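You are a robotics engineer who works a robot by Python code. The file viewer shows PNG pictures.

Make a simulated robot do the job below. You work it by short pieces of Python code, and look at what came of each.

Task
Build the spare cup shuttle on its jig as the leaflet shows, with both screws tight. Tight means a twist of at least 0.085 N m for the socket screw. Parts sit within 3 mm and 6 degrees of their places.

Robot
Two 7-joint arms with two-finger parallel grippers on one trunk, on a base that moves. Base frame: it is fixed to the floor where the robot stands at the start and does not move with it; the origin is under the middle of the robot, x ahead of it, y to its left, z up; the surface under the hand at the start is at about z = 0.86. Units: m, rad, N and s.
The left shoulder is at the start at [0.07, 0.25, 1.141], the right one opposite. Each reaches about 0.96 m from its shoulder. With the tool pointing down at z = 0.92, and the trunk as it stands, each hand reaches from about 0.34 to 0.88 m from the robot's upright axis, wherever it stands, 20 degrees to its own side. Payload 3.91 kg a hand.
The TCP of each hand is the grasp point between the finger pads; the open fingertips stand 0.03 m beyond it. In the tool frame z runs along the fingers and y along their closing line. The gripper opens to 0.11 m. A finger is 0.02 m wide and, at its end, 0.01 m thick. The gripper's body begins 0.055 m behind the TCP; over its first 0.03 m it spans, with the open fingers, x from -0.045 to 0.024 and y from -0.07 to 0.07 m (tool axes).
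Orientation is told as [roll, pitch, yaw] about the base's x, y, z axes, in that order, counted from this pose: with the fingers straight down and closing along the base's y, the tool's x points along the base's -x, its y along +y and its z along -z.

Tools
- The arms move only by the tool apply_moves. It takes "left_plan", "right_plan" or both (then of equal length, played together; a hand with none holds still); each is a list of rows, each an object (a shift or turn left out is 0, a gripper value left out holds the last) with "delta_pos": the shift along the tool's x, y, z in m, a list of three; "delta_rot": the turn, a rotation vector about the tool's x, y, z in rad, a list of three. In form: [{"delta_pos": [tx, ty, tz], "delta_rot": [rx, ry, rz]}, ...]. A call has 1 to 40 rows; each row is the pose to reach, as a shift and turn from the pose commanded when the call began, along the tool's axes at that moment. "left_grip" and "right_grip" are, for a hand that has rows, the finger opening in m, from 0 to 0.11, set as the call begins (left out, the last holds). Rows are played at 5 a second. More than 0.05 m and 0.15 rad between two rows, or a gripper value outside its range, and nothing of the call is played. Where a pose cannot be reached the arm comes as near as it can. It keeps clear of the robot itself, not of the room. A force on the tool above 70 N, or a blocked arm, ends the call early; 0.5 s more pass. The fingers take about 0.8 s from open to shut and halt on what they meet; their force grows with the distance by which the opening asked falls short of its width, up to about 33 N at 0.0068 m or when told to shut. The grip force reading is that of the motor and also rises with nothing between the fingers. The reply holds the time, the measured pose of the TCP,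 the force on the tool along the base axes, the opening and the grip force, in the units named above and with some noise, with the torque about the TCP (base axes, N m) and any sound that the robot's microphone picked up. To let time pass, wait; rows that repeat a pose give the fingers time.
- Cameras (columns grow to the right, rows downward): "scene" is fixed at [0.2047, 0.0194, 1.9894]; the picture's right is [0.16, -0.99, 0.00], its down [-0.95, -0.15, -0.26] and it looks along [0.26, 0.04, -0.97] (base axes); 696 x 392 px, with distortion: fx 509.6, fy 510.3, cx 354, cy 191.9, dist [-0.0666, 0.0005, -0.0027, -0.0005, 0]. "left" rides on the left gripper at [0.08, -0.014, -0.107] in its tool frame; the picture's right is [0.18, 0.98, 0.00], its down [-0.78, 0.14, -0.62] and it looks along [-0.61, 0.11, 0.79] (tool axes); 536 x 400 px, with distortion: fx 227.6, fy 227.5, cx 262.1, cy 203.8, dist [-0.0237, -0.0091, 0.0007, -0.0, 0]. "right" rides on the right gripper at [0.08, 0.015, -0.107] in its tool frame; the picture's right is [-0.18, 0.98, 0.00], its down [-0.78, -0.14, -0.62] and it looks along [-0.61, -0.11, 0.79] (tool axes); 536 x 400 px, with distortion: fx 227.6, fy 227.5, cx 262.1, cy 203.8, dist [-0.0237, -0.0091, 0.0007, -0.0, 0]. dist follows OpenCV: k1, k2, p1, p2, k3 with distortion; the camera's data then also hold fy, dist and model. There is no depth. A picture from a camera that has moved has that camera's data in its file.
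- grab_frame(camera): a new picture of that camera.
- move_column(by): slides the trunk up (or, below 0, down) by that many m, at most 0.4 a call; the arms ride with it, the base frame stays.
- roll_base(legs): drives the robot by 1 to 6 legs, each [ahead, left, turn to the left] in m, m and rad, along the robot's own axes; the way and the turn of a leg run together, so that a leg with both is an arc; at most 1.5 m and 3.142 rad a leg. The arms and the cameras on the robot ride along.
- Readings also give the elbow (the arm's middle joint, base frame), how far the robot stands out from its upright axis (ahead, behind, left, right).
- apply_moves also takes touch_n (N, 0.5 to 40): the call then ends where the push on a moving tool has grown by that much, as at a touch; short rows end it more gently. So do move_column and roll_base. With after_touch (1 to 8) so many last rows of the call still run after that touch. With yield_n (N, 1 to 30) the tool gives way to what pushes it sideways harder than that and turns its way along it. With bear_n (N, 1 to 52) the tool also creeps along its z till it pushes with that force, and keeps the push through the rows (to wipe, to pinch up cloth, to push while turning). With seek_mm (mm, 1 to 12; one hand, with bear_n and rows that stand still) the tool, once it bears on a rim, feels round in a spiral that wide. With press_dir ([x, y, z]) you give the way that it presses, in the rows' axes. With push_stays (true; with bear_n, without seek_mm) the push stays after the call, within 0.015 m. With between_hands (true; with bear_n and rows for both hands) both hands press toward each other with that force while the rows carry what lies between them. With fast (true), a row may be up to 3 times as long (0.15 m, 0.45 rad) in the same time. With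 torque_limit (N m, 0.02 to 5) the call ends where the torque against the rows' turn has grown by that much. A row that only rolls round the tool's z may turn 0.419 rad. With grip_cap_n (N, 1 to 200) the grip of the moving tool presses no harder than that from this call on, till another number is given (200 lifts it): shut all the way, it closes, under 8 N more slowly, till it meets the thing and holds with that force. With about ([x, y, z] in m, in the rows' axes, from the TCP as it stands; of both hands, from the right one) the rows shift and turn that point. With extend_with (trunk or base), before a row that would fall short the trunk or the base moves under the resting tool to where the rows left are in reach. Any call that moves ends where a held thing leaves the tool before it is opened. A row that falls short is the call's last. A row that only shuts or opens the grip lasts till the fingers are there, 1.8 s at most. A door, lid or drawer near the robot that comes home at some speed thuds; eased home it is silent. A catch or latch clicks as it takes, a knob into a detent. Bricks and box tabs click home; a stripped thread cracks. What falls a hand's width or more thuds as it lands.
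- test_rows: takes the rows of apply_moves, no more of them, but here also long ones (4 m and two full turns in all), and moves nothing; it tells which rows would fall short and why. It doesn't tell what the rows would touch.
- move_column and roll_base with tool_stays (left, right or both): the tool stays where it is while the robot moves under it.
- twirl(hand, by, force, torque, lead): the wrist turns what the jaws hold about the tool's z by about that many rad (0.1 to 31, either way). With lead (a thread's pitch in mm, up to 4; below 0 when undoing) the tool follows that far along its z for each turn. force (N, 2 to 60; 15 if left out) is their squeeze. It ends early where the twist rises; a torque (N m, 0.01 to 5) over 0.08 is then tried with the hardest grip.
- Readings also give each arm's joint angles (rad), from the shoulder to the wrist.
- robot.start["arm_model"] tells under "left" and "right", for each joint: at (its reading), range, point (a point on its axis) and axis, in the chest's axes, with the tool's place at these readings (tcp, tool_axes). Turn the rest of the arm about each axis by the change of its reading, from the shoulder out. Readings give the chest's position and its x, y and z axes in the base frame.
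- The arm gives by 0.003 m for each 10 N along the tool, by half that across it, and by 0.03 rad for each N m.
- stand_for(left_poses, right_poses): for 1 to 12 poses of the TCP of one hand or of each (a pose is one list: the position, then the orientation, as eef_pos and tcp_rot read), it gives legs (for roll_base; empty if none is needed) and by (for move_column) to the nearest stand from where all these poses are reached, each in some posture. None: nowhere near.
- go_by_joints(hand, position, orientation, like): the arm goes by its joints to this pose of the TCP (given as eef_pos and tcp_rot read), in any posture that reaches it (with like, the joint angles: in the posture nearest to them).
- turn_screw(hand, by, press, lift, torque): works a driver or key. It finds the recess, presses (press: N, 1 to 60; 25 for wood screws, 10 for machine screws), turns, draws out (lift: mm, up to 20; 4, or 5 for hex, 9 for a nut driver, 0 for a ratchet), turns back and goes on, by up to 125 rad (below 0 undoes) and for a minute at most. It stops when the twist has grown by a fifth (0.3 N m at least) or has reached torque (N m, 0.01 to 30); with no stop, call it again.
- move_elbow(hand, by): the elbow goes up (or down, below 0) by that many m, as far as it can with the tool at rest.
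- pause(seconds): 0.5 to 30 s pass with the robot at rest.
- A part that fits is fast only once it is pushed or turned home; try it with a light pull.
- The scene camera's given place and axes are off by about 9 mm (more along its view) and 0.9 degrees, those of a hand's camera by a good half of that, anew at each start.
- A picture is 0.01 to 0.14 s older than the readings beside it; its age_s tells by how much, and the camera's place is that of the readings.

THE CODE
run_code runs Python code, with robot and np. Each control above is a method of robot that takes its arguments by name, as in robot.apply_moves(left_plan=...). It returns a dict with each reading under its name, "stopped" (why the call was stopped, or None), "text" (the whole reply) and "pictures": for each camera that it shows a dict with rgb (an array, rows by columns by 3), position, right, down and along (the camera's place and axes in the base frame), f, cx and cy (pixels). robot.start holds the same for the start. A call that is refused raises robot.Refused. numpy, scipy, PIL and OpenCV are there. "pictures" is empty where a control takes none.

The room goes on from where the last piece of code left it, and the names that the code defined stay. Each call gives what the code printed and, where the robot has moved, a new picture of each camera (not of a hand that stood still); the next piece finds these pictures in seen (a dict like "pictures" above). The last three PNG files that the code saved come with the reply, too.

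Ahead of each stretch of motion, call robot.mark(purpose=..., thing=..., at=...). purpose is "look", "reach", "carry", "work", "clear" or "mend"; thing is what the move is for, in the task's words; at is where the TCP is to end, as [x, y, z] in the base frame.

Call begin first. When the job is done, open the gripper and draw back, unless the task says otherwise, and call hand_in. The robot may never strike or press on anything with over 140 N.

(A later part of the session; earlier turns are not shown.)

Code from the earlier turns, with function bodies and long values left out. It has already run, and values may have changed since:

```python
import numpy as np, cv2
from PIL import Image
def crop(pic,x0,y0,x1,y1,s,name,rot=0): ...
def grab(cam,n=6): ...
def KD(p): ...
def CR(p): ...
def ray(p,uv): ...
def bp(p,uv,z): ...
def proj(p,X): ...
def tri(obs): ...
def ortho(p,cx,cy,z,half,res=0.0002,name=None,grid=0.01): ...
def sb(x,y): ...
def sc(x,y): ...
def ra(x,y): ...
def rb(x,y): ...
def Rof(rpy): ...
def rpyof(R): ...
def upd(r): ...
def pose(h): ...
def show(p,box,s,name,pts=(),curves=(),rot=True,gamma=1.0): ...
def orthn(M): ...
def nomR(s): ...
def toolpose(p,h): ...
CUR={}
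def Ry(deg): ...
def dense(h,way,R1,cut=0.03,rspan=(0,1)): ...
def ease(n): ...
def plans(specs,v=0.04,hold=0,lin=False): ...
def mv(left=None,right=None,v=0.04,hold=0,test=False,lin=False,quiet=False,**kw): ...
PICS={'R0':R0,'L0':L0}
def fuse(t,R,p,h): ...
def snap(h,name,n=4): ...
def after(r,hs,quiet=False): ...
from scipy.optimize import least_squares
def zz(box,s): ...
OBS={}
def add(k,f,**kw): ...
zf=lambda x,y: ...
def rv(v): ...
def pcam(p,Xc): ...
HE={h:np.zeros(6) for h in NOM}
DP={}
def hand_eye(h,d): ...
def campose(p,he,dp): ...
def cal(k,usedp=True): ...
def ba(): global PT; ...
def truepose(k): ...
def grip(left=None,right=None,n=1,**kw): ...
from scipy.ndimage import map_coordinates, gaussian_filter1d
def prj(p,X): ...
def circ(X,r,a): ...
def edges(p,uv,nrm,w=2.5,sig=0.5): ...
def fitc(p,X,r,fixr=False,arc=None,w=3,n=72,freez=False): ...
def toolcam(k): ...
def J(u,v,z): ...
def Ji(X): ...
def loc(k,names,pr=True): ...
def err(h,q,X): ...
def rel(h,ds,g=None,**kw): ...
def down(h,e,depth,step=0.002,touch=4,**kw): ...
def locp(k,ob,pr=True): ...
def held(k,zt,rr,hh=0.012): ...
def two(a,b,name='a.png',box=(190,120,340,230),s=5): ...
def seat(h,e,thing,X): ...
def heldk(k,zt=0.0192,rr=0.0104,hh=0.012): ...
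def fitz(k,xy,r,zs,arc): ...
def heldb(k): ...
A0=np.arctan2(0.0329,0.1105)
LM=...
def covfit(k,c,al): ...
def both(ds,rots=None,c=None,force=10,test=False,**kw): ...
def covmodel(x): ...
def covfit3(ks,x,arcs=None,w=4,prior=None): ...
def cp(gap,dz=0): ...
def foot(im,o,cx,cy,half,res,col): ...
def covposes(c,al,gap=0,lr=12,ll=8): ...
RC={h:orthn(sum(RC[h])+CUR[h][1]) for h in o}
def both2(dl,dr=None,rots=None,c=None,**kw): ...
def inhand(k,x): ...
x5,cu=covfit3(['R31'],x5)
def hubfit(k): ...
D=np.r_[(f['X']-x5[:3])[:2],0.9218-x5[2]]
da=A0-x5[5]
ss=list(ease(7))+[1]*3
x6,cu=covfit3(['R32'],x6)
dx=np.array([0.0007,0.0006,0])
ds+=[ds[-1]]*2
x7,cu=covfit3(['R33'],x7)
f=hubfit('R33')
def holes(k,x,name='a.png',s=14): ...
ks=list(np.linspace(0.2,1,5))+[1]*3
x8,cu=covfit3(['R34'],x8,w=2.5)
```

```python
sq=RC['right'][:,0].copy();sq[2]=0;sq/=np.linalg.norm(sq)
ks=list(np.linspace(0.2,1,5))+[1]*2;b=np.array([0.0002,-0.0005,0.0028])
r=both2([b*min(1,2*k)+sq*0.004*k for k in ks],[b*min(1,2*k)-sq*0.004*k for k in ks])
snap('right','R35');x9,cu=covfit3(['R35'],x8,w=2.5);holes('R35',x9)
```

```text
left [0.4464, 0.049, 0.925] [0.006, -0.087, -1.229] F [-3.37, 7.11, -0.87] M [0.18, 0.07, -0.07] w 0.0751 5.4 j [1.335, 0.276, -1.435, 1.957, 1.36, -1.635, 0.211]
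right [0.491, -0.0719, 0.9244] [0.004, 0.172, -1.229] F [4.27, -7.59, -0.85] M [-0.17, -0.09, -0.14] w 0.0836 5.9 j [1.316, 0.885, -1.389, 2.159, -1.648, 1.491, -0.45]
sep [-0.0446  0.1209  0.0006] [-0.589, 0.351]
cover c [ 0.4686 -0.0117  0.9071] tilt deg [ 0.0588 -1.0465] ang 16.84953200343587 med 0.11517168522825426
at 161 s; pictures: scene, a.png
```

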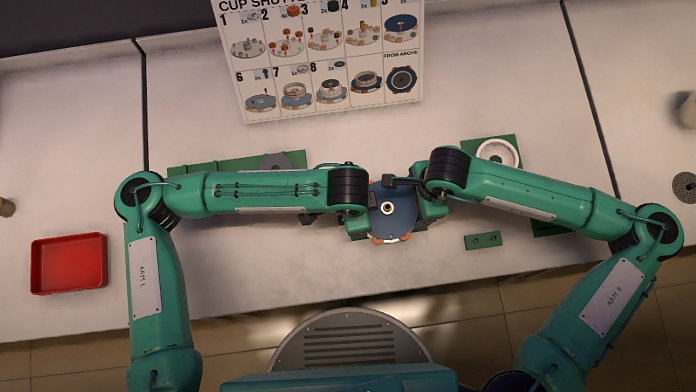

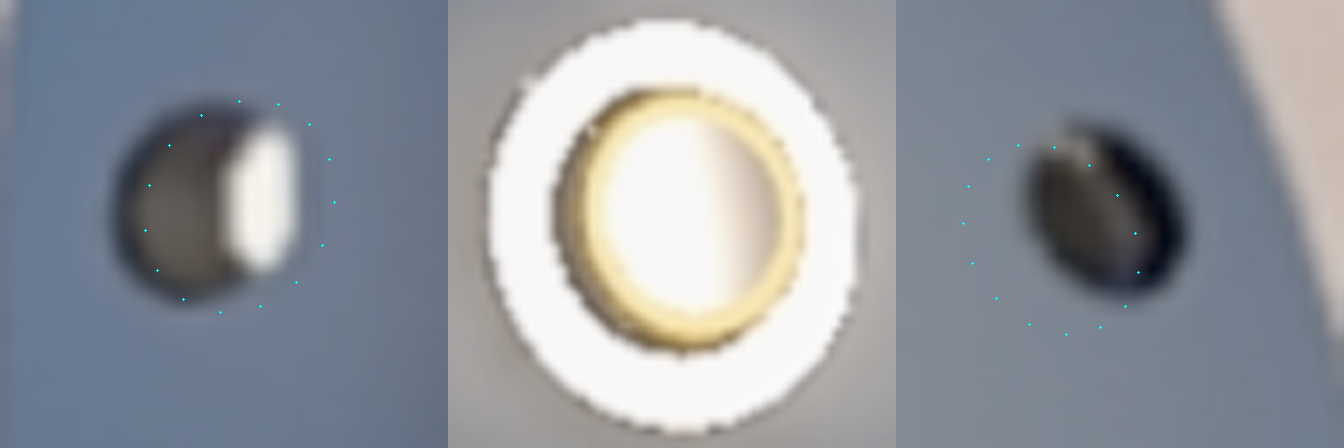

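```python
b=np.array([0,0.0003,-0.0008]);w=[0,0,np.radians(-0.33)]
ks=list(np.linspace(0.125,1,8))+[1]
robot.mark(purpose='clear',thing='blue cover',at=[0.494,-0.08,0.925])
r=both2([b*.5,b,b]+[b+sq*0.009*k for k in ks],[b*.5,b,b]+[b-sq*0.009*k for k in ks],rots=[w]*(3+len(ks)),c=J(0,0,0.906))
snap('right','R36');x10,cu=covfit3(['R36'],x9,w=2.5);holes('R36',x10)
```

```text
left [0.4457, 0.0579, 0.9245] [-0.001, -0.094, -1.236] F [0.3, 0.2, -0.3] M [0.02, 0.01, -0.01] w 0.0735 0.0 j [1.33, 0.302, -1.429, 1.972, 1.361, -1.628, 0.192]
right [0.4918, -0.0755, 0.9227] [0.002, 0.181, -1.228] F [0.0, 0.4, -0.1] M [-0.01, 0.03, -0.02] w 0.0817 0.1 j [1.309, 0.899, -1.384, 2.159, -1.642, 1.48, -0.466]
sep [-0.0461  0.1334  0.0018] [-0.589, 0.351]
cover c [ 0.4678 -0.0112  0.9059] tilt deg [ 0.2762 -1.3363] ang 15.937737988967521 med 0.10626713040722881
at 164 s; pictures: scene, right, left, a.png
```

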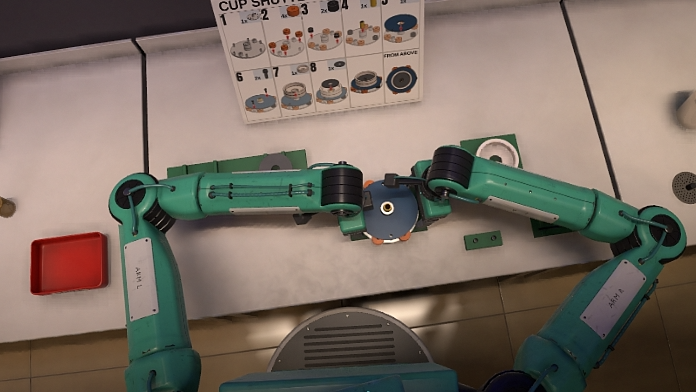

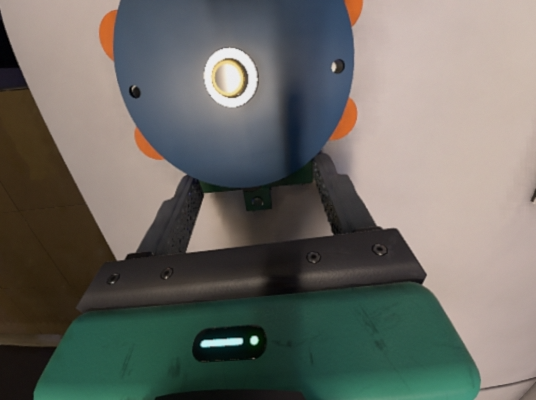

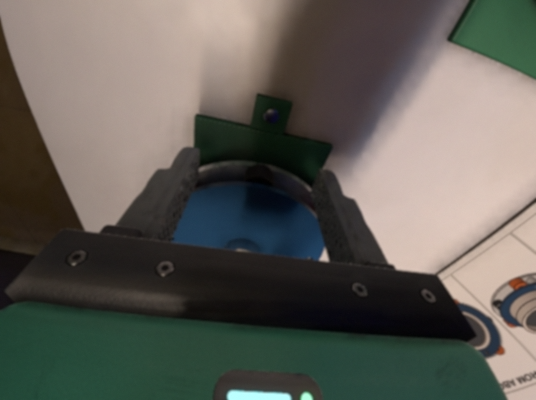

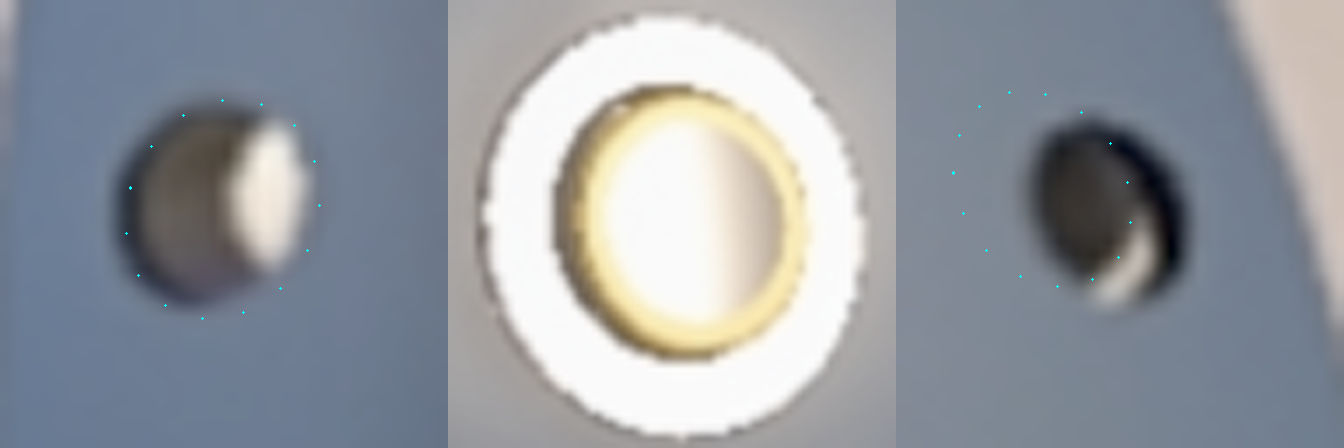

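```python
z_=zz((50,0,310,270),5)
SC1,e1=tri([(cal('R0'),OBS['R0']['sc1']),(cal('R1'),OBS['R1']['sc1']),(cal('R5'),z_(1196,217))]);SC2,e2=tri([(cal('R0'),OBS['R0']['sc2']),(cal('R1'),OBS['R1']['sc2']),(cal('R5'),z_(1180,102))]);print(SC1,e1,SC2,e2)
robot.mark(purpose='clear',thing='blue cover',at=[0.495,-0.085,0.95])
mv(left=dict(way=[CUR['left'][0]+sq*0.005+[0,0,0.022]]),right=dict(way=[CUR['right'][0]-sq*0.006+[0,0,0.022]]),v=0.02,quiet=True)
robot.mark(purpose='reach',thing='socket screw',at=[float(SC1[0]),float(SC1[1]),0.912])
Rs=Ry(-45)
mv(left=dict(way=[[0.50,0.24,0.975]],R=Ry(-45)),right=dict(way=[[*SC1[:2],0.955],[*SC1[:2],0.935]],R=Rs,g=0.026),v=0.035,hold=2)
snap('right','R37');snap('left','L34')
p=cal('R37')
show(p,(200,110,320,220),9,'a.png',gamma=0.55,curves=[prj(p,circ(S_,0.005,np.linspace(0,6.28,16))) for S_ in(SC1,SC2)])
Image.fromarray(np.hstack([show(PICS['R5'],(55,205,95,260),12,None,gamma=0.55),show(PICS['L14'],(45,160,95,215),12,None,gamma=0.55),show(PICS['R8'],(45,220,95,275),12,None,gamma=0.55)])).save('b.png')
```

```text
[ 0.4337 -0.2085  0.8866] [array([ 0.1, -0.1]), array([-0.3, -0.1]), array([0.2, 0.1])] [ 0.445  -0.2467  0.8867] [array([0.1, 0.1]), array([-0.3, -0.1]), array([-0. , -0.1])]
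left [0.4984, 0.2405, 0.9754] [0.001, -0.005, -0.783] F [0.02, -0.22, -0.13] M [0.0, 0.0, 0.0] w 0.0735 0.1 j [1.412, 0.641, -1.339, 1.913, 1.489, -1.735, 0.258]
right [0.4344, -0.2082, 0.9363] [-0.001, 0.001, -0.787] F [-0.19, -0.03, -0.31] M [0.0, 0.01, 0.0] w 0.0278 0.0 j [1.326, 1.253, -1.393, 2.414, -1.662, 1.592, -0.993]
at 167 s; pictures: scene, right, left, a.png, b.png
```

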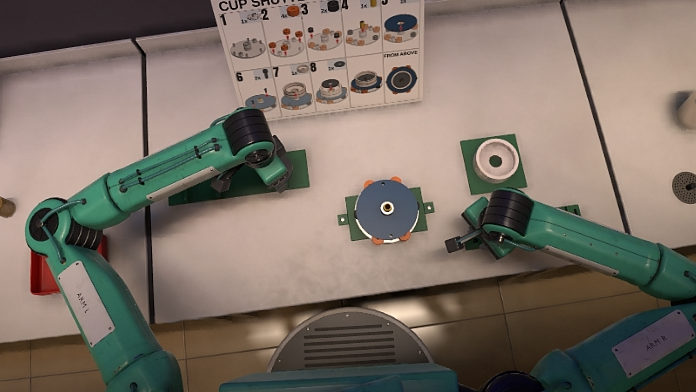

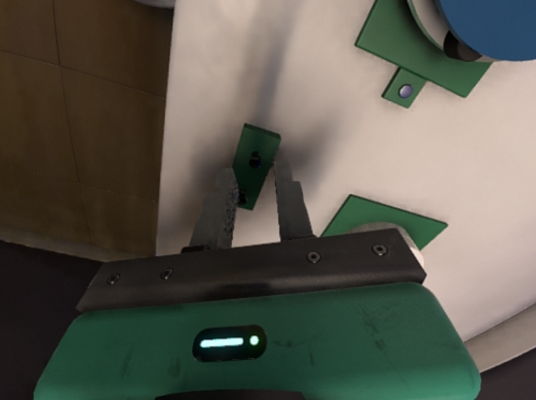

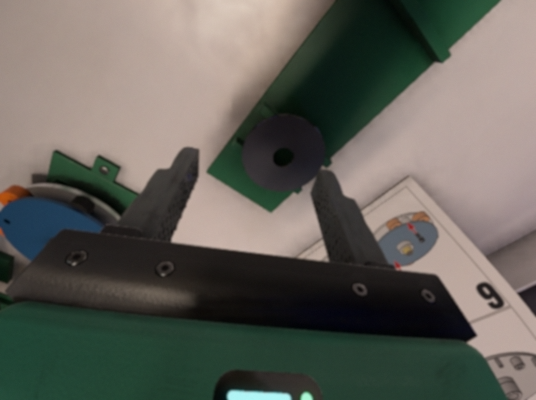

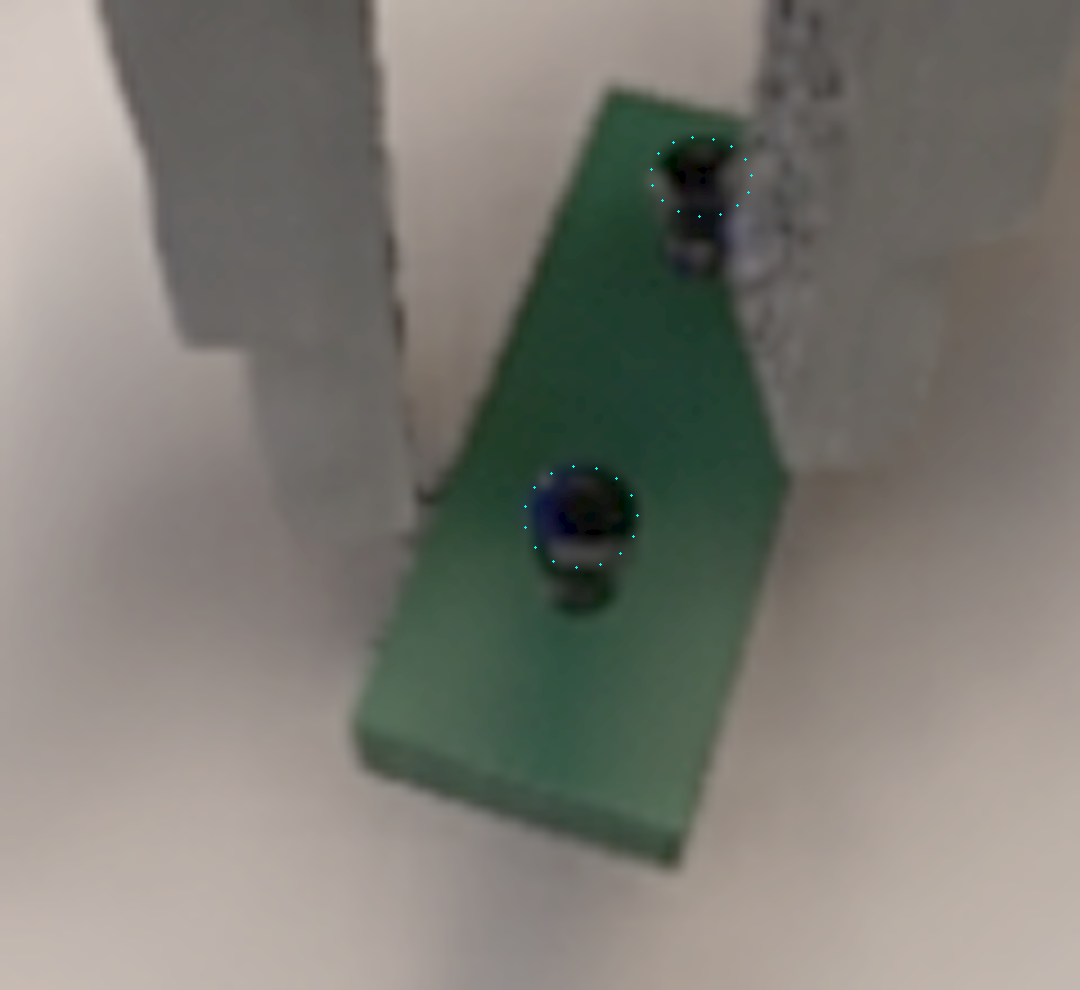

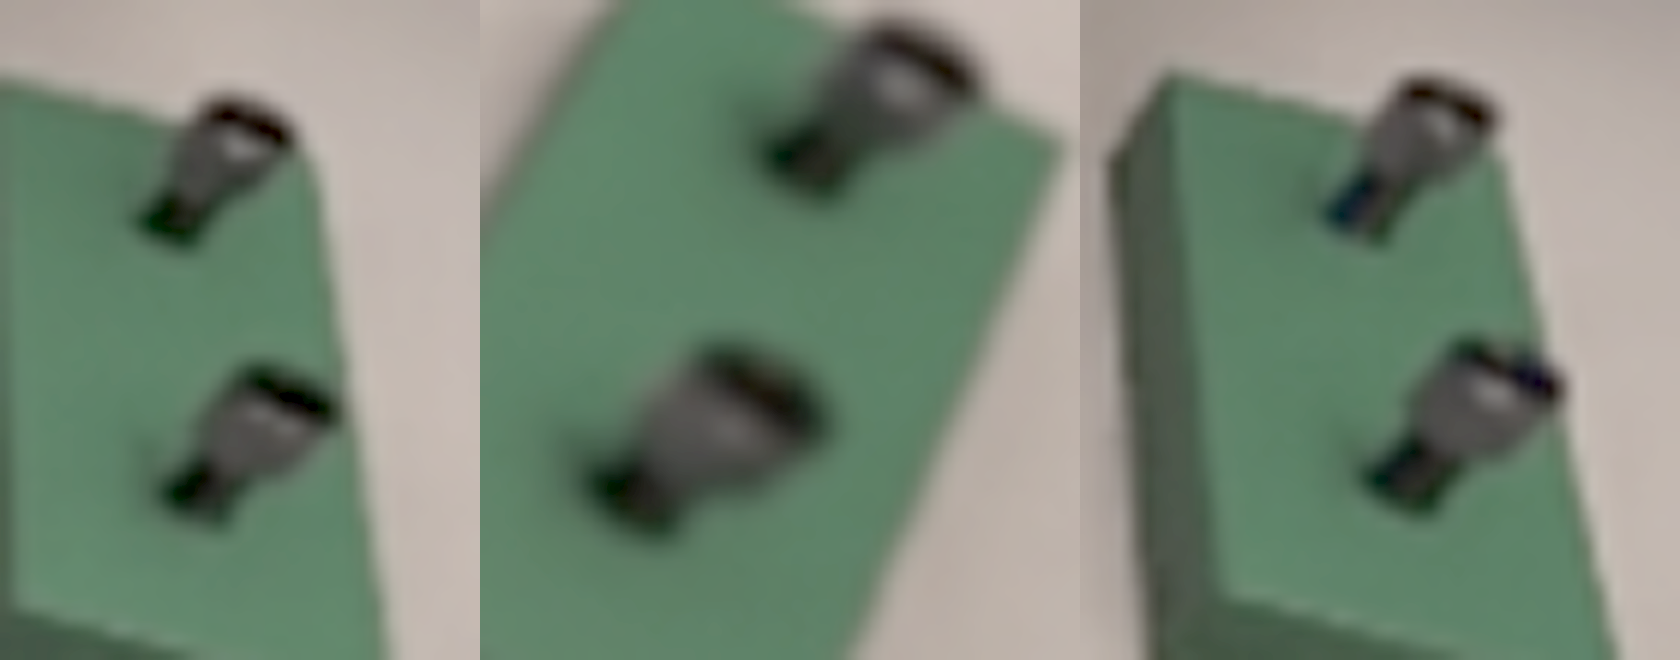

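```python
CUR['right']=truepose('R37');p=cal('R37');z_=zz((200,110,320,220),9)
Q=bp(p,z_(583,514),0.8866);print(Q)
mv(right=dict(way=[[*Q[:2],0.9102]],R=Rs),v=0.01,hold=2)
snap('right','R38',6);tc=toolcam('R38')
a_=np.linspace(0,6.28,20)
show(tc,(220,140,290,210),12,'a.png',gamma=0.5,curves=[prj(tc,circ([0,0,0.0236],0.005,a_))])
f=fitc(tc,[0,0,0.0236],0.005,fixr=True,arc=[(90,270)]);print(f['X'],f['med'])
```

```text
[ 0.4337 -0.2088  0.8866]
right [0.4332, -0.2077, 0.9089] [-0.001, 0.003, -0.787] F [-0.09, -0.02, -0.19] M [0.01, 0.0, -0.01] w 0.0278 0.0 j [1.269, 1.248, -1.424, 2.407, -1.738, 1.546, -0.991]
[-0.0014 -0.0007  0.0236] 0.09325287855648612
at 169 s; pictures: scene, right, a.png
```

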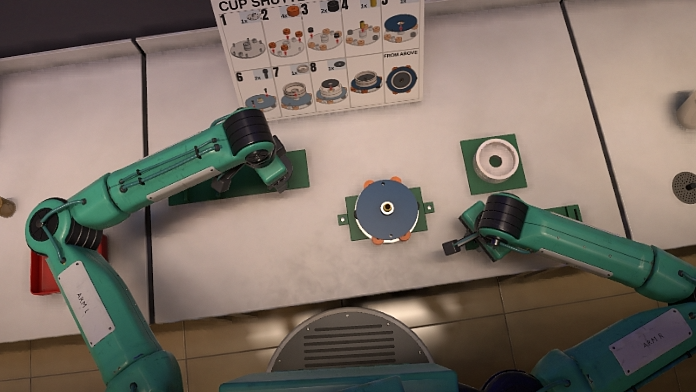

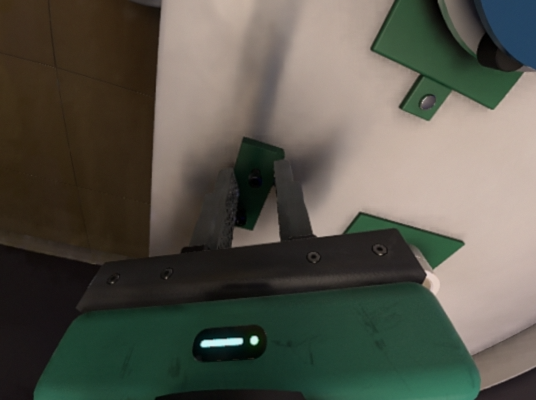

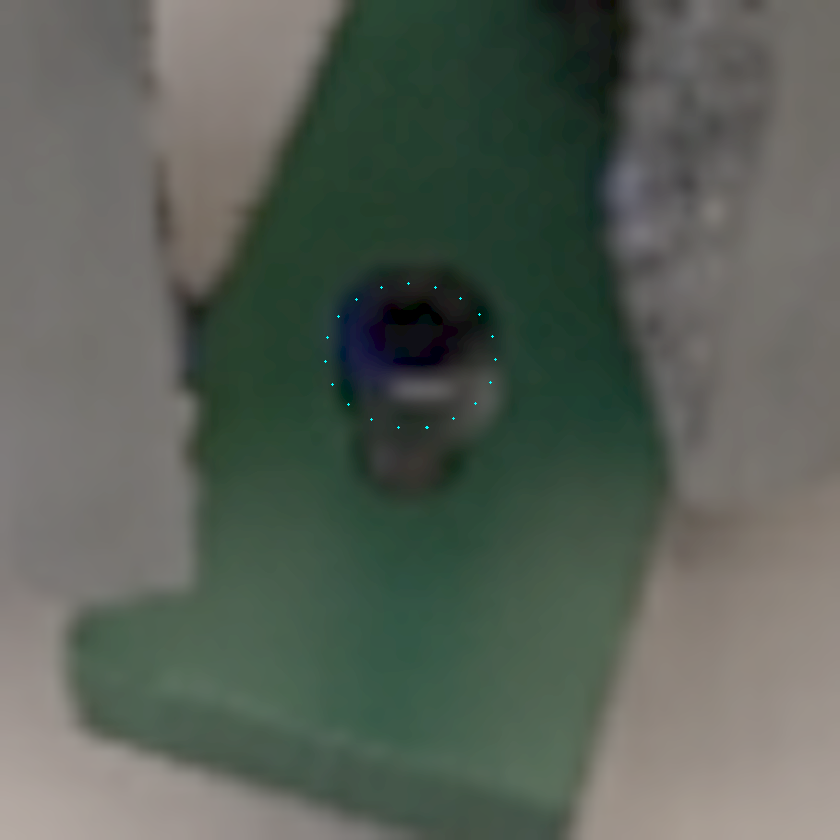

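```python
for n in('jFL','jFR','jNL','jNR','tRF','tRN','cFL','cNL','tFR','tNR','tFL'): print(n,Ji(PT[n]),PT[n][2])
RECT={'jig':[-0.0494,0.0492,-0.0847,0.0841,0.8651,0.861],'tabR':[-0.0118,0.0114,-0.1071,-0.0847,0.8651,0.861],'cup':[0.0151,0.1433,-0.325,-0.1966,0.8653,0.861]}
def recsegs(p,name,q):
    u0,u1,v0,v1,zt,zb=q;cam=Ji(p['position']);out=[]
    for a,b,face in(((u0,v0),(u0,v1),cam[0]<u0),((u1,v0),(u1,v1),cam[0]>u1),((u0,v0),(u1,v0),cam[1]<v0),((u0,v1),(u1,v1),cam[1]>v1)):
        if name=='tabR' and a[1]==b[1]==v1: continue
        z=zb if face else zt;A,B=J(*a,z),J(*b,z);n=24 if name!='tabR' else 8
        s=np.linspace(0.08,0.92,n)[:,None];out.append((A+(B-A)*s,A+(B-A)*(s+1e-3)))
    return np.vstack([o[0] for o in out]),np.vstack([o[1] for o in out])
def greenedges(k,name,w):
    p=cal(k);Q,Q2=recsegs(p,name,RECT[name]);uv=prj(p,Q);T=prj(p,Q2)-uv;N=np.stack([T[:,1],-T[:,0]],-1);N/=np.linalg.norm(N,axis=1)[:,None]
    cen=prj(p,Q.mean(0));N*=np.sign(((uv-cen)*N).sum(1))[:,None]
    E,ok,st=edges(p,uv,N,w);sm=lambda U:np.stack([map_coordinates(p['f32'][...,c],[U[:,1],U[:,0]],order=1) for c in range(3)],-1)
    i,o=sm(E-3*N),sm(E+3*N);front=((Q-p['position'])@p['along'])>0.05
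    ok&=front&(i[:,1]>1.25*i[:,0])&(o[:,0]>70)&(o[:,0]>o[:,1])&(o[:,0]<1.5*o[:,2])
    return ok,E,N
def locg(ks,fitrect=False):
    for k in ks: DP.setdefault(k,np.zeros(6))
    for w in(3,1.5):
        D=[(k,n,*greenedges(k,n,w)) for k in ks for n in RECT];cams={k:cal(k) for k in ks};r0={n:np.array(q) for n,q in RECT.items()}
        def un(x): return {k:x[6*i:6*i+6] for i,k in enumerate(ks)},{n:r0[n]+(x[6*len(ks)+6*i:][:6] if fitrect else 0) for i,n in enumerate(RECT)}
        def res(x):
            dp,rc=un(x);r=[np.r_[d[:3]/0.0008,d[3:]/0.001] for d in dp.values()]+[x[6*len(ks):]/0.001]
            for k,n,ok,E,N in D:
                o,R=campose(PICS[k],HE,dp[k]);Q,_=recsegs(cams[k],n,rc[n]);r.append((((pcam(PICS[k],(Q-o)@R)-E)*N).sum(1))[ok]/0.6)
            if fitrect:
                for k in ks:
                    if k in OBS:
                        o,R=campose(PICS[k],HE,dp[k]);r.append((pcam(PICS[k],(np.array([PT[n] for n in OBS[k]])-o)@R)-np.array(list(OBS[k].values()))).ravel()/0.3)
            return np.concatenate(r)
        s=least_squares(res,np.concatenate([DP[k] for k in ks]+[np.zeros(6*len(RECT)*fitrect)]),loss='soft_l1',x_scale=1e-3);dp,rc=un(s.x);DP.update(dp);RECT.update(rc)
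    for k in ks: print('locg',k,DP[k],[int(ok.sum()) for kk,n,ok,E,N in D if kk==k],truepose(k)[0])
    if fitrect: print(RECT)
locg(['R0','R1','R2','R5','R12','R17','R37','R38'],True)
for k,uv in(('R37',z_(583,514)),('R38',f['uv'])): print(bp(cal(k),uv,0.8866))
z5_=zz((50,0,310,270),5)
SC1,e1=tri([(cal('R0'),OBS['R0']['sc1']),(cal('R1'),OBS['R1']['sc1']),(cal('R5'),z5_(1196,217)),(cal('R37'),z_(583,514)),(cal('R38'),f['uv'])]);t,R=truepose('R38');print(SC1,e1,R.T@(SC1-t))
```

```text
jFL [0.0492 0.0841] 0.8655423163590558
jFR [ 0.0495 -0.0848] 0.8651449170450808
jNL [-0.049   0.0837] 0.8646721773713368
jNR [-0.0493 -0.0844] 0.8654021672156772
tRF [ 0.0112 -0.1072] 0.8646713614939958
tRN [-0.0119 -0.107 ] 0.8654141179106469
cFL [ 0.1433 -0.1964] 0.8653329378798899
cNL [ 0.0152 -0.1969] 0.8660069317527377
tFR [0.1744 0.1605] 0.864538084629047
tNR [0.0859 0.1603] 0.8635557334349354
tFL [0.1743 0.48  ] 0.8652810636876549
locg R0 [ 0.0003  0.      0.0002 -0.0005 -0.0002 -0.0006] [32, 10, 64] [ 0.4815 -0.1378  1.1297]
locg R1 [ 0.     -0.0004 -0.0004 -0.0004  0.0001  0.0004] [18, 24, 64] [ 0.5092 -0.1285  1.0206]
locg R2 [-0.0005 -0.0001  0.     -0.0001  0.0003  0.0006] [18, 23, 43] [ 0.6378 -0.0911  0.9339]
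locg R5 [ 0.0004 -0.0003 -0.0005 -0.0005 -0.      0.0003] [8, 19, 1] [ 0.5342 -0.022   0.9458]
locg R12 [-0.      0.0007 -0.0003  0.0007  0.0002  0.0004] [22, 5, 0] [ 0.4227 -0.0544  0.9354]
locg R17 [ 0.0002 -0.0001 -0.0006  0.0002  0.0002  0.    ] [10, 0, 0] [ 0.4692 -0.0088  0.9712]
locg R37 [-0.0002 -0.0005  0.0002 -0.      0.      0.0001] [21, 24, 44] [ 0.4342 -0.2086  0.9365]
locg R38 [-0.0001 -0.001   0.0002 -0.0001 -0.0001 -0.0003] [21, 24, 36] [ 0.4332 -0.2087  0.9091]
{'jig': array([-0.0497,  0.05  , -0.0853,  0.0845,  0.8651,  0.8609]), 'tabR': array([-0.012 ,  0.0119, -0.1074, -0.0847,  0.8655,  0.8609]), 'cup': array([ 0.0149,  0.1438, -0.325 , -0.196 ,  0.8665,  0.8615])}
[ 0.4335 -0.2094  0.8866]
[ 0.4333 -0.2095  0.8866]
[ 0.4336 -0.209   0.8865] [array([-0.2, -0.1]), array([-0.8, -0.2]), array([0. , 0.1]), array([ 0.4, -0.4]), array([ 0.8, -0.4])] [-0.0006  0.0001  0.0226]
at 169 s; pictures: none, as the robot has not moved
```

```python
def trel(h,ds,**kw): return rel(h,[CUR[h][1]@np.array(d) for d in ds],**kw)
trel('right',[[-0.0007,-0.0002,-0.0008]])
grip(right=0.0,grip_cap_n=18)
snap('right','R39')
HF=J(0.0576,0,0.905);tr=CUR['right'][0]
robot.mark(purpose='carry',thing='socket screw',at=[float(HF[0]),float(HF[1]),0.945])
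rel('right',[[0,0,0.002],[0,0,0.006],[0,0,0.012],[0,0,0.018]])
mv(right=dict(way=[[*tr[:2],0.975],[0.52,-0.08,0.975],[*HF[:2],0.975],[*HF[:2],0.962]],R=Rs,cut=0.025),v=0.035,hold=2)
snap('right','R40',6);locg(['R40']);p=cal('R40')
show(p,(220,130,290,200),12,'a.png',gamma=0.6,curves=[prj(p,circ(HF,0.0033,a_)),prj(toolcam('R40'),circ([0,0,0.0234],0.005,a_))])
```

```text
right [0.4333, -0.2083, 0.9119] [-0.001, 0.003, -0.787] F [-0.6, 0.1, -0.1] M [-0.01, -0.02, -0.03] w 0.0278 0.1 j [1.271, 1.251, -1.422, 2.409, -1.735, 1.548, -0.993]
right [0.4337, -0.2086, 0.9121] [-0.002, -0.001, -0.787] F [0.33, 0.05, 0.38] M [0.03, -0.02, -0.01] w 0.0083 20.5 j [1.272, 1.25, -1.421, 2.409, -1.737, 1.552, -0.993]
right [0.4327, -0.2084, 0.9283] [-0.002, -0.001, -0.787] F [-0.2, 0.4, -0.8] M [0.0, 0.02, 0.01] w 0.0083 20.2 j [1.3, 1.253, -1.393, 2.419, -1.689, 1.583, -0.99]
right [0.525, 0.005, 0.9627] [-0.004, -0.001, -0.787] F [0.07, -0.05, -0.2] M [-0.01, 0.01, 0.01] w 0.0083 20.7 j [1.443, 0.595, -1.419, 1.958, -1.642, 1.688, -0.796]
locg R40 [ 0.0002 -0.0001  0.0001 -0.     -0.      0.    ] [0, 11, 0] [0.5251 0.0052 0.9628]
at 175 s; pictures: scene, right, a.png
```

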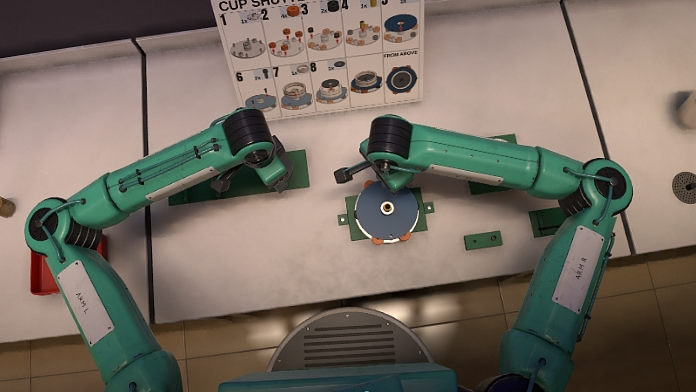

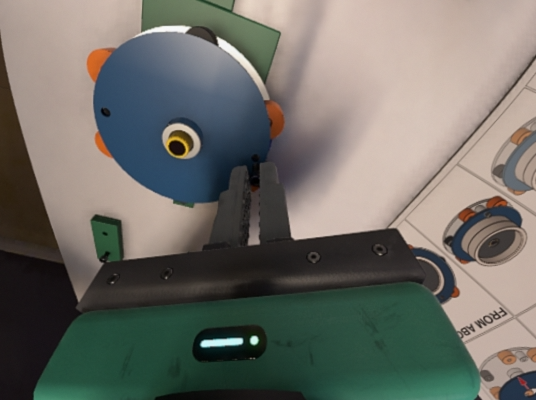

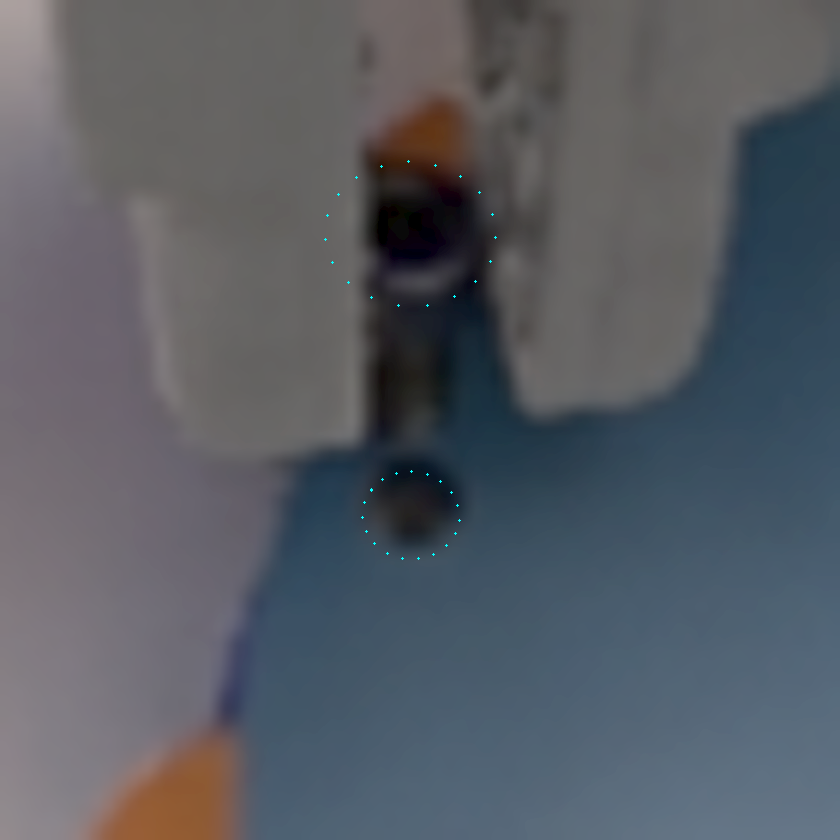

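```python
z_=zz((220,130,290,200),12);tc=toolcam('R40')
for z in(0.039,0.041,0.043,0.045): print(z,bp(tc,z_(405,441),z))
p=cal('R40');fh=fitc(p,HF,0.0033,fixr=True);fn=fitc(p,J(-0.0576,0,0.905),0.0033,fixr=True);fo=fitc(p,LM['hubO'][0],0.0134,fixr=True,arc=[(-20,200)]);print(fh['X'],fn['X'],fo['X'],fo['med'])
cu=loc('R40',['hubO']);p=cal('R40')
loc('R36',['hubO']);p6=cal('R36');CUR['right']=truepose('R40')
for n,f_ in(('far',fh),('near',fn)):
    Q,e_=tri([(p,f_['uv']),(p6,fitc(p6,f_['X'],0.0033,fixr=True)['uv'])]);print(n,Q,Ji(Q),e_,Ji(bp(p,f_['uv'],0.905)))
fb=fitc(p,J(0,0,0.927),0.0058);print('bush',fb['X'],fb['r'])
t,R=truepose('R40');print(R.T@(bp(p,fh['uv'],0.905)-t),R.T@(HF-t))
```

```text
0.039 [0.0051 0.001  0.039 ]
0.041 [0.0041 0.0008 0.041 ]
0.043 [0.003  0.0006 0.043 ]
0.045 [0.002  0.0003 0.045 ]
[0.5244 0.0041 0.905 ] [ 0.4136 -0.0273  0.905 ] [ 0.4695 -0.0109  0.9157] 0.21188534454322508
loc R40 [] [0. 0. 0. 0. 0. 0.] []
loc R36 [] [0. 0. 0. 0. 0. 0.] []
far [0.5239 0.0047 0.9059] [ 0.0573 -0.0004] [array([-0., -0.]), array([0.1, 0. ])] [ 0.0574 -0.0009]
near [ 0.4134 -0.0268  0.9057] [-0.0576  0.001 ] [array([-0.4, -0. ]), array([ 0.5, -0.1])] [-0.0577  0.0007]
bush [ 0.4693 -0.0107  0.927 ] 0.005777085398287264
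[-0.0001 -0.001   0.0577] [ 0.0006 -0.0004  0.0577]
at 175 s; pictures: none, as the robot has not moved
```

```python
qS=np.array([-0.0003,0.0,0.0435])
TG=bp(p,fh['uv'],0.9056)+[0.0001,0.0002,0];e=err('right',qS,TG)
mv(right=dict(way=[CUR['right'][0]-e+[0,0,0.006],CUR['right'][0]-e+[0,0,0.003]]),v=0.006,hold=2)
LM['bush']=(J(0,0,0.927),0.0058)
def ref(k):
    p=cal(k);return fitc(p,J(0,0,0.927),0.0058)['X'],fitc(p,J(-0.0576,0.001,0.9056),0.0033,fixr=True)['X']
r40=ref('R40');snap('right','R41',6);r41=ref('R41');d=(np.array(r41)-np.array(r40));print(d)
CUR['right']=truepose('R41');e=err('right',qS,TG+d[0])
p=cal('R41');show(p,(220,130,290,200),10,'a.png',gamma=0.6,curves=[prj(p,circ(TG+d[0],0.0033,a_))])
```

```text
err mm [ 0.95  0.16 13.63]
right [0.5242, 0.0042, 0.9521] [-0.004, -0.004, -0.784] F [0.01, 0.04, -0.1] M [0.0, 0.01, 0.01] w 0.0083 20.5 j [1.428, 0.599, -1.429, 1.962, -1.662, 1.674, -0.798]
[[-0.0002  0.0001  0.    ]
 [-0.0004 -0.      0.    ]]
err mm [ 0.49 -0.96  2.98]
at 176 s; pictures: scene, right, a.png
```

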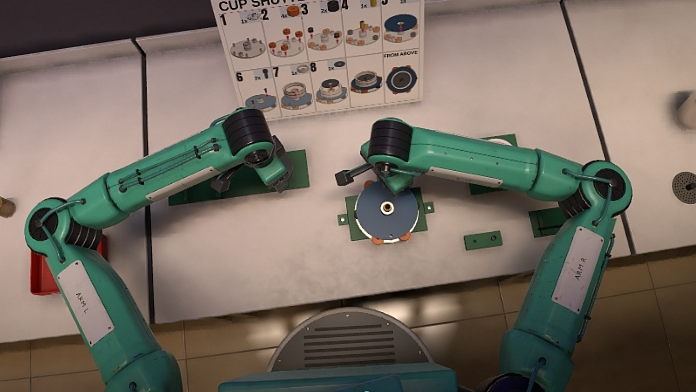

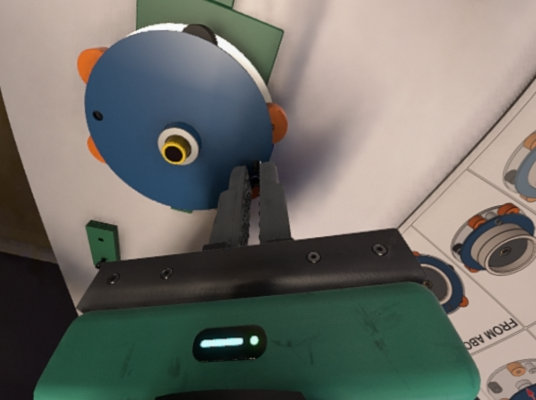

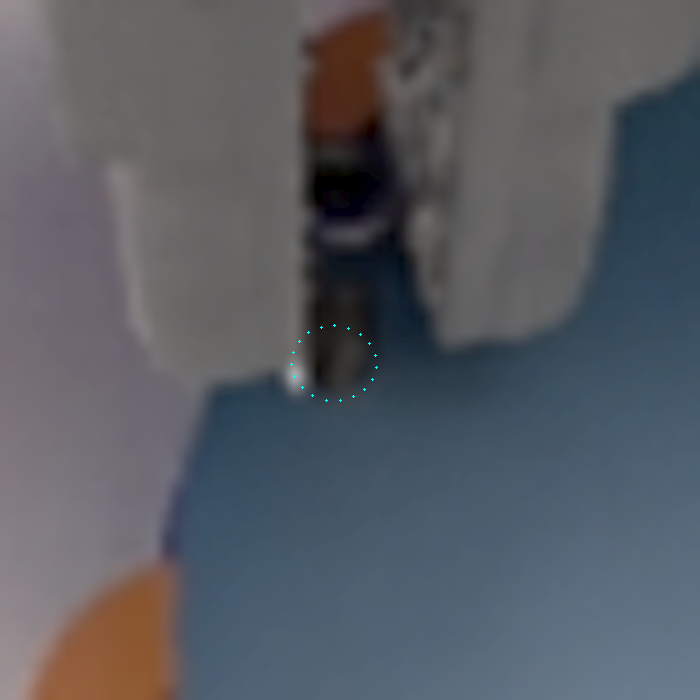

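```python
r=down('right',e*0.85,0.012,step=0.001,touch=2.5)
def chk(k,TG,q,r0):
    snap('right',k,6);rr=ref(k);d=(np.array(rr)-np.array(r0));print(d.ravel())
    CUR['right']=truepose(k);e=err('right',q,TG+d[0])
    p=cal(k);show(p,(220,130,290,200),10,'a.png',gamma=0.6,curves=[prj(p,circ(TG+d[0],0.0033,a_))]);return e
e=chk('R42',TG,qS,r40)
```

```text
right [0.5237, 0.005, 0.9418] [-0.004, -0.003, -0.788] F [-0.8, -0.8, -0.9] M [-0.02, 0.02, -0.03] w 0.0083 20.8 j [1.414, 0.597, -1.438, 1.958, -1.679, 1.662, -0.798]
STOP: stopped in row 13 (right hand): the force on the tool changed by as much as was asked; the commanded pose now lies on the row's line, as far along as the tool got {'stopped in row 13 (right hand)': "the force on the tool changed by as much as was asked; the commanded pose now lies on the row's line, as far along as the tool got"}
[-0.0005 -0.001   0.     -0.0006  0.0002  0.    ]
err mm [ 0.28  0.99 -7.28]
at 179 s; pictures: scene, right, a.png
```

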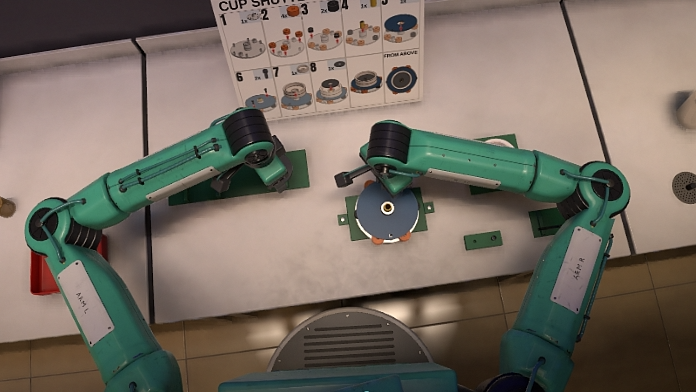

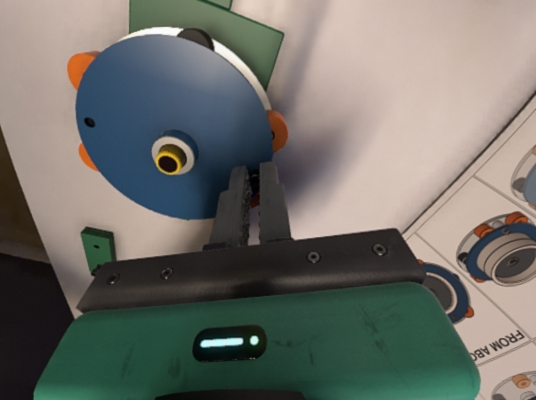

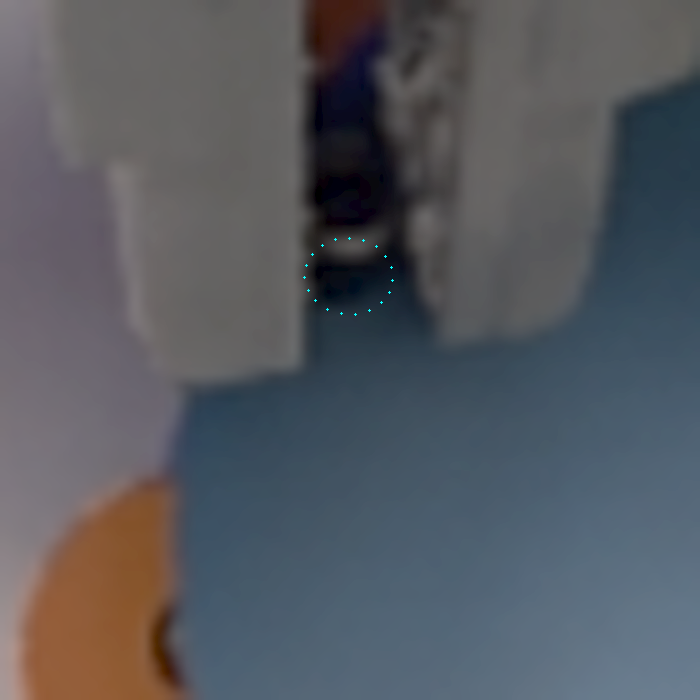

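```python
robot.mark(purpose='work',thing='socket screw',at=[float(HF[0]),float(HF[1]),0.936])
r=after(robot.twirl(hand='right',by=12.6,force=15,lead=1),['right']);print(r['text'])
snap('right','R43',6);show(PICS['R43'],(220,140,290,210),10,'a.png',gamma=0.5,curves=[prj(toolcam('R43'),circ([0,0,0.0234],0.005,a_))])
```

```text
right [0.5243, 0.0044, 0.9408] [0.003, 0.005, 2.32] F [-0.1, -0.17, -0.19] M [0.0, 0.0, -0.02] w 0.016 0.1 j [1.19, 0.545, -1.173, 1.955, -1.815, 1.869, 2.34]
STOP: None {'fingers rolled': 12.601, 'strokes': 5}
time_s: 203.4
left_eef_pos: [0.4992, 0.2407, 0.975]
left_tcp_rot: [0.001, -0.007, -0.785]
left_force: [-0.1, 0.8, 0.6]
left_mean force: [-0.05, -0.09, -0.13]
left_moment: [-0.01, 0.03, 0.0]
left_grip_width: 0.0735
left_grasp_force: 0.1
left_joint angles: [1.412, 0.641, -1.34, 1.916, 1.487, -1.733, 0.26]
left_elbow: [0.2924, 0.5444, 1.1054]
right_eef_pos: [0.5243, 0.0044, 0.9408]
right_tcp_rot: [0.003, 0.005, 2.32]
right_force: [0.4, 0.0, 0.0]
right_mean force: [-0.1, -0.17, -0.19]
right_moment: [0.0, 0.0, -0.02]
right_grip_width: 0.016
right_grasp_force: 0.1
right_joint angles: [1.19, 0.545, -1.173, 1.955, -1.815, 1.869, 2.34]
right_elbow: [0.4811, -0.3486, 1.0317]
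trunk travel left (down, up): [-0.589, 0.351]
robot x, y, heading: [0.0001, 0.0003, 0.209]
stands out: [0.597, 0.29, 0.549, 0.52]
chest position: [0.0052, 0.0006, 1.1544]
chest axes: [[0.9782, 0.2075, -0.0041], [-0.2075, 0.9782, -0.0002], [0.004, 0.001, 1.0]]
fingers rolled: 12.601
strokes: 5
at 203 s; pictures: scene, right, a.png
```

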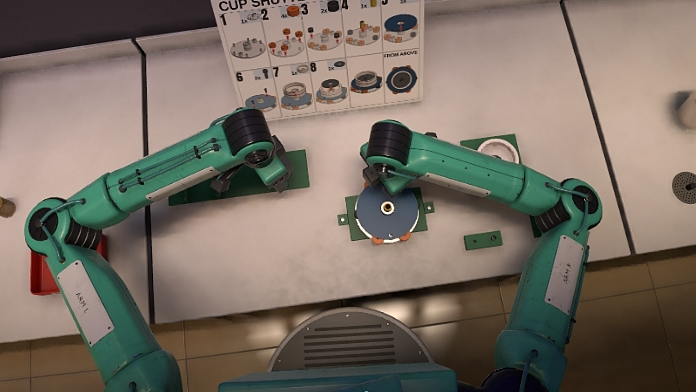

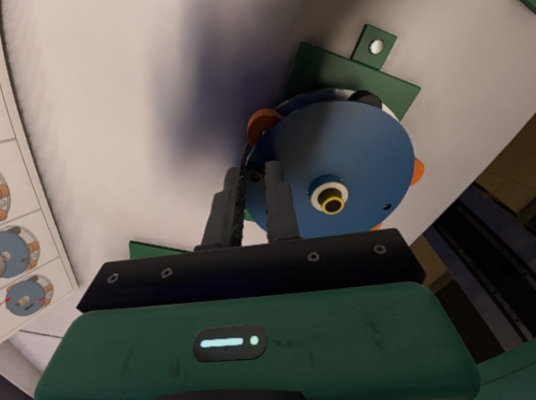

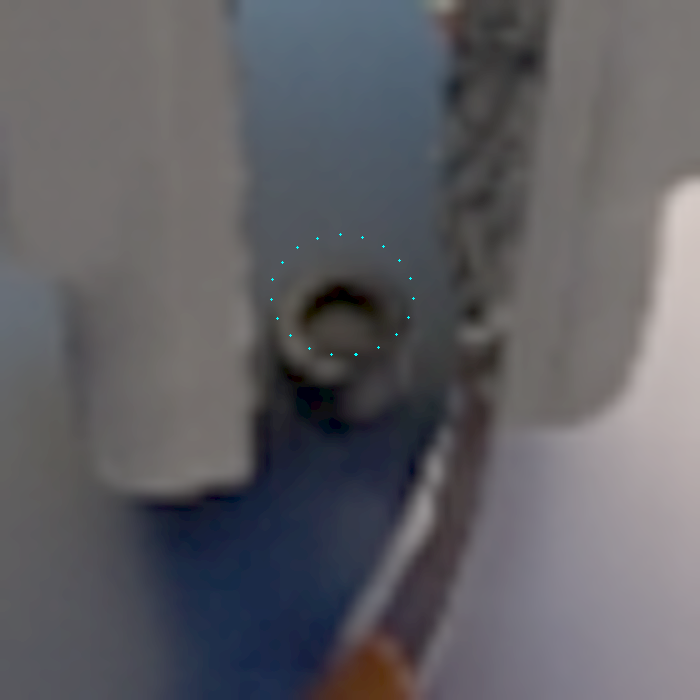

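```python
locg(['R43']);p=cal('R43');z_=zz((220,140,290,210),10);uv=z_(341,318)
print(ref('R43'),Ji(ref('R43')[1]))
for z in(0.911,0.913,0.915,0.917): print(z,Ji(bp(p,uv,z)))
t,R=truepose('R43');print(R.T@(J(0.0576,0,0.914)-t))
show(p,(230,10,440,250),4,'a.png',gamma=0.6,pts=prj(p,np.array([PT[n] for n in('tabR','jFR','jNR','tRF','tRN')]+[J(0,0,0.927),J(-.0576,0,0.9056)])))
```

```text
locg R43 [ 0.0002  0.0002 -0.0003 -0.     -0.     -0.    ] [12, 17, 0] [0.5246 0.0047 0.9406]
(array([ 0.47  , -0.0124,  0.927 ]), array([ 0.4143, -0.0269,  0.9056])) [-0.0568  0.0006]
0.911 [0.0574 0.0011]
0.913 [ 0.0577 -0.0001]
0.915 [ 0.058  -0.0013]
0.917 [ 0.0583 -0.0025]
[-0.0008 -0.      0.0266]
at 203 s; pictures: a.png
```

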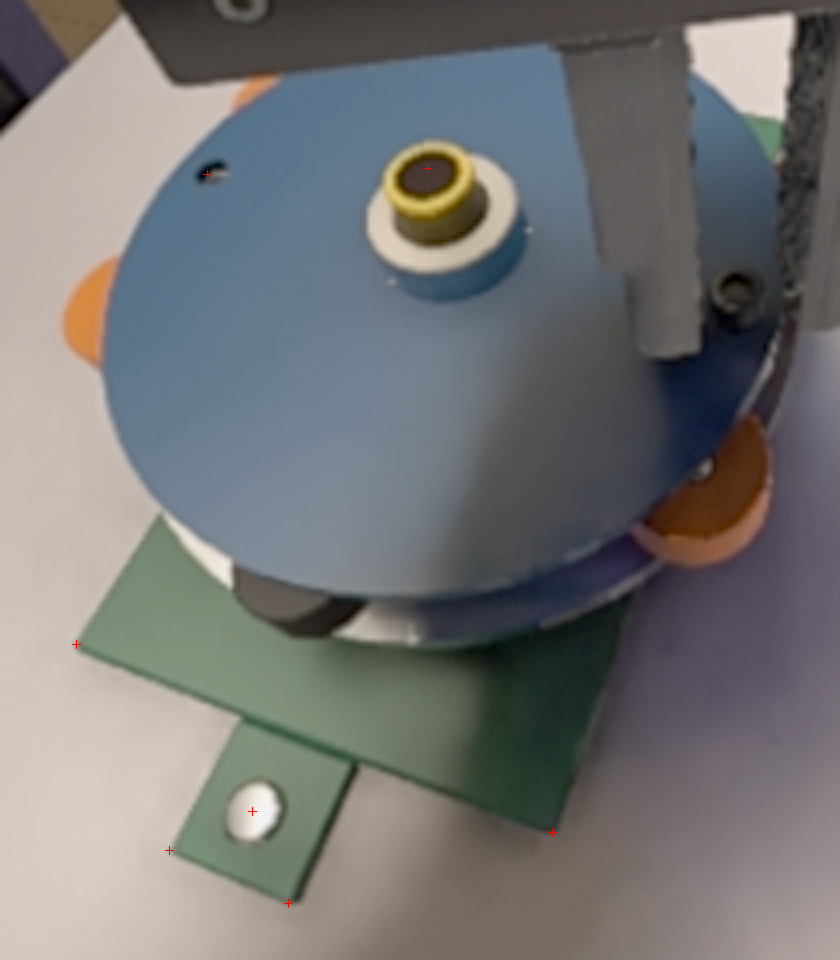

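```python
import io,contextlib
add('R43',zz((230,10,440,250),4),jNR=(74,647),jFR=(556,829),tabR=(253,811),tRN=(171,850),tRF=(294,901))
OBS['R43']['hub']=fitc(cal('R43'),LM['hubO'][0],0.0134,fixr=True,arc=[(-130,160)])['uv']
for k in('R43','R40'):
    OBS.setdefault(k,{})['bush']=fitc(cal(k),J(0,0,0.9265),0.0058)['uv']
OBS['R40']['hub']=fo['uv']
buf=io.StringIO()
with contextlib.redirect_stdout(buf): ba()
print('\n'.join(l for l in buf.getvalue().split('\n') if l.split(' ')[0] in('R43','R40','right','left','g','hub','bush','bossF','bossN','jFR')))
p=cal('R43');fh_=fitc(p,[*PT['bossF'][:2],0.913],0.0048,w=1.5);print(fh_['X'],fh_['r'],fh_['uv'],uv)
for z in(0.911,0.913,0.915,0.917): print(z,bp(p,uv,z)-PT['bossF'])
t,R=truepose('R43');print(t,R.T@(np.r_[PT['bossF'][:2],0.914]-t))
show(p,(235,155,275,195),18,'a.png',gamma=0.45,curves=[prj(p,circ([*PT['bossF'][:2],z],0.005,a_)) for z in(0.9056,)])
```

```text
R43 [ 0.0001  0.      0.0002  0.     -0.0002 -0.0005] rms 0.31 []
R40 [-0.0004 -0.0003  0.0002 -0.0001  0.0001  0.    ] rms 0.06 []
right [ 0.0046  0.0045 -0.0048 -0.0023 -0.0123 -0.0048] [ 0.2  0.1 -0.1  0.5 -0.4 -0.3 -0.2 -0.4  0.5  0.   0.2  0.4  0.3  0.2
left [-0.0066  0.0044  0.0081  0.0035 -0.0018 -0.0003] [-0.2  0.2 -0.1  0.1  0.  -0.2  0.1  0.   0.2 -0.1  0.3  0.3  0.  -0.1
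g [ 0.0237 -0.0654  0.046   0.0252  0.0094  0.0562  0.029 ] sd [0.0005 0.0003 0.0019 0.0012 0.0018 0.0012 0.0004 0.0002 0.0019 0.001
bossF [0.5242 0.005  0.9009] [0.0003 0.0003 0.002 ]
bossN [ 0.4137 -0.0278  0.9016] [0.0003 0.0003 0.002 ]
bush [ 0.4688 -0.0118  0.9259] [0.0004 0.0003 0.002 ]
hub [ 0.4688 -0.0114  0.9153] [0.0003 0.0002 0.002 ]
jFR [ 0.5405 -0.0783  0.8651] [0.0003 0.0003 0.002 ]
[0.5243 0.0052 0.913 ] 0.004910596622030716 [255.1541 177.5671] (255.4, 177.7)
0.911 [-0.0008  0.0012  0.0101]
0.913 [-0.0002  0.0001  0.0121]
0.915 [ 0.0004 -0.0009  0.0141]
0.917 [ 0.0011 -0.002   0.0161]
[0.5245 0.0045 0.9411] [-0.0007 -0.0003  0.0271]
at 203 s; pictures: a.png
```

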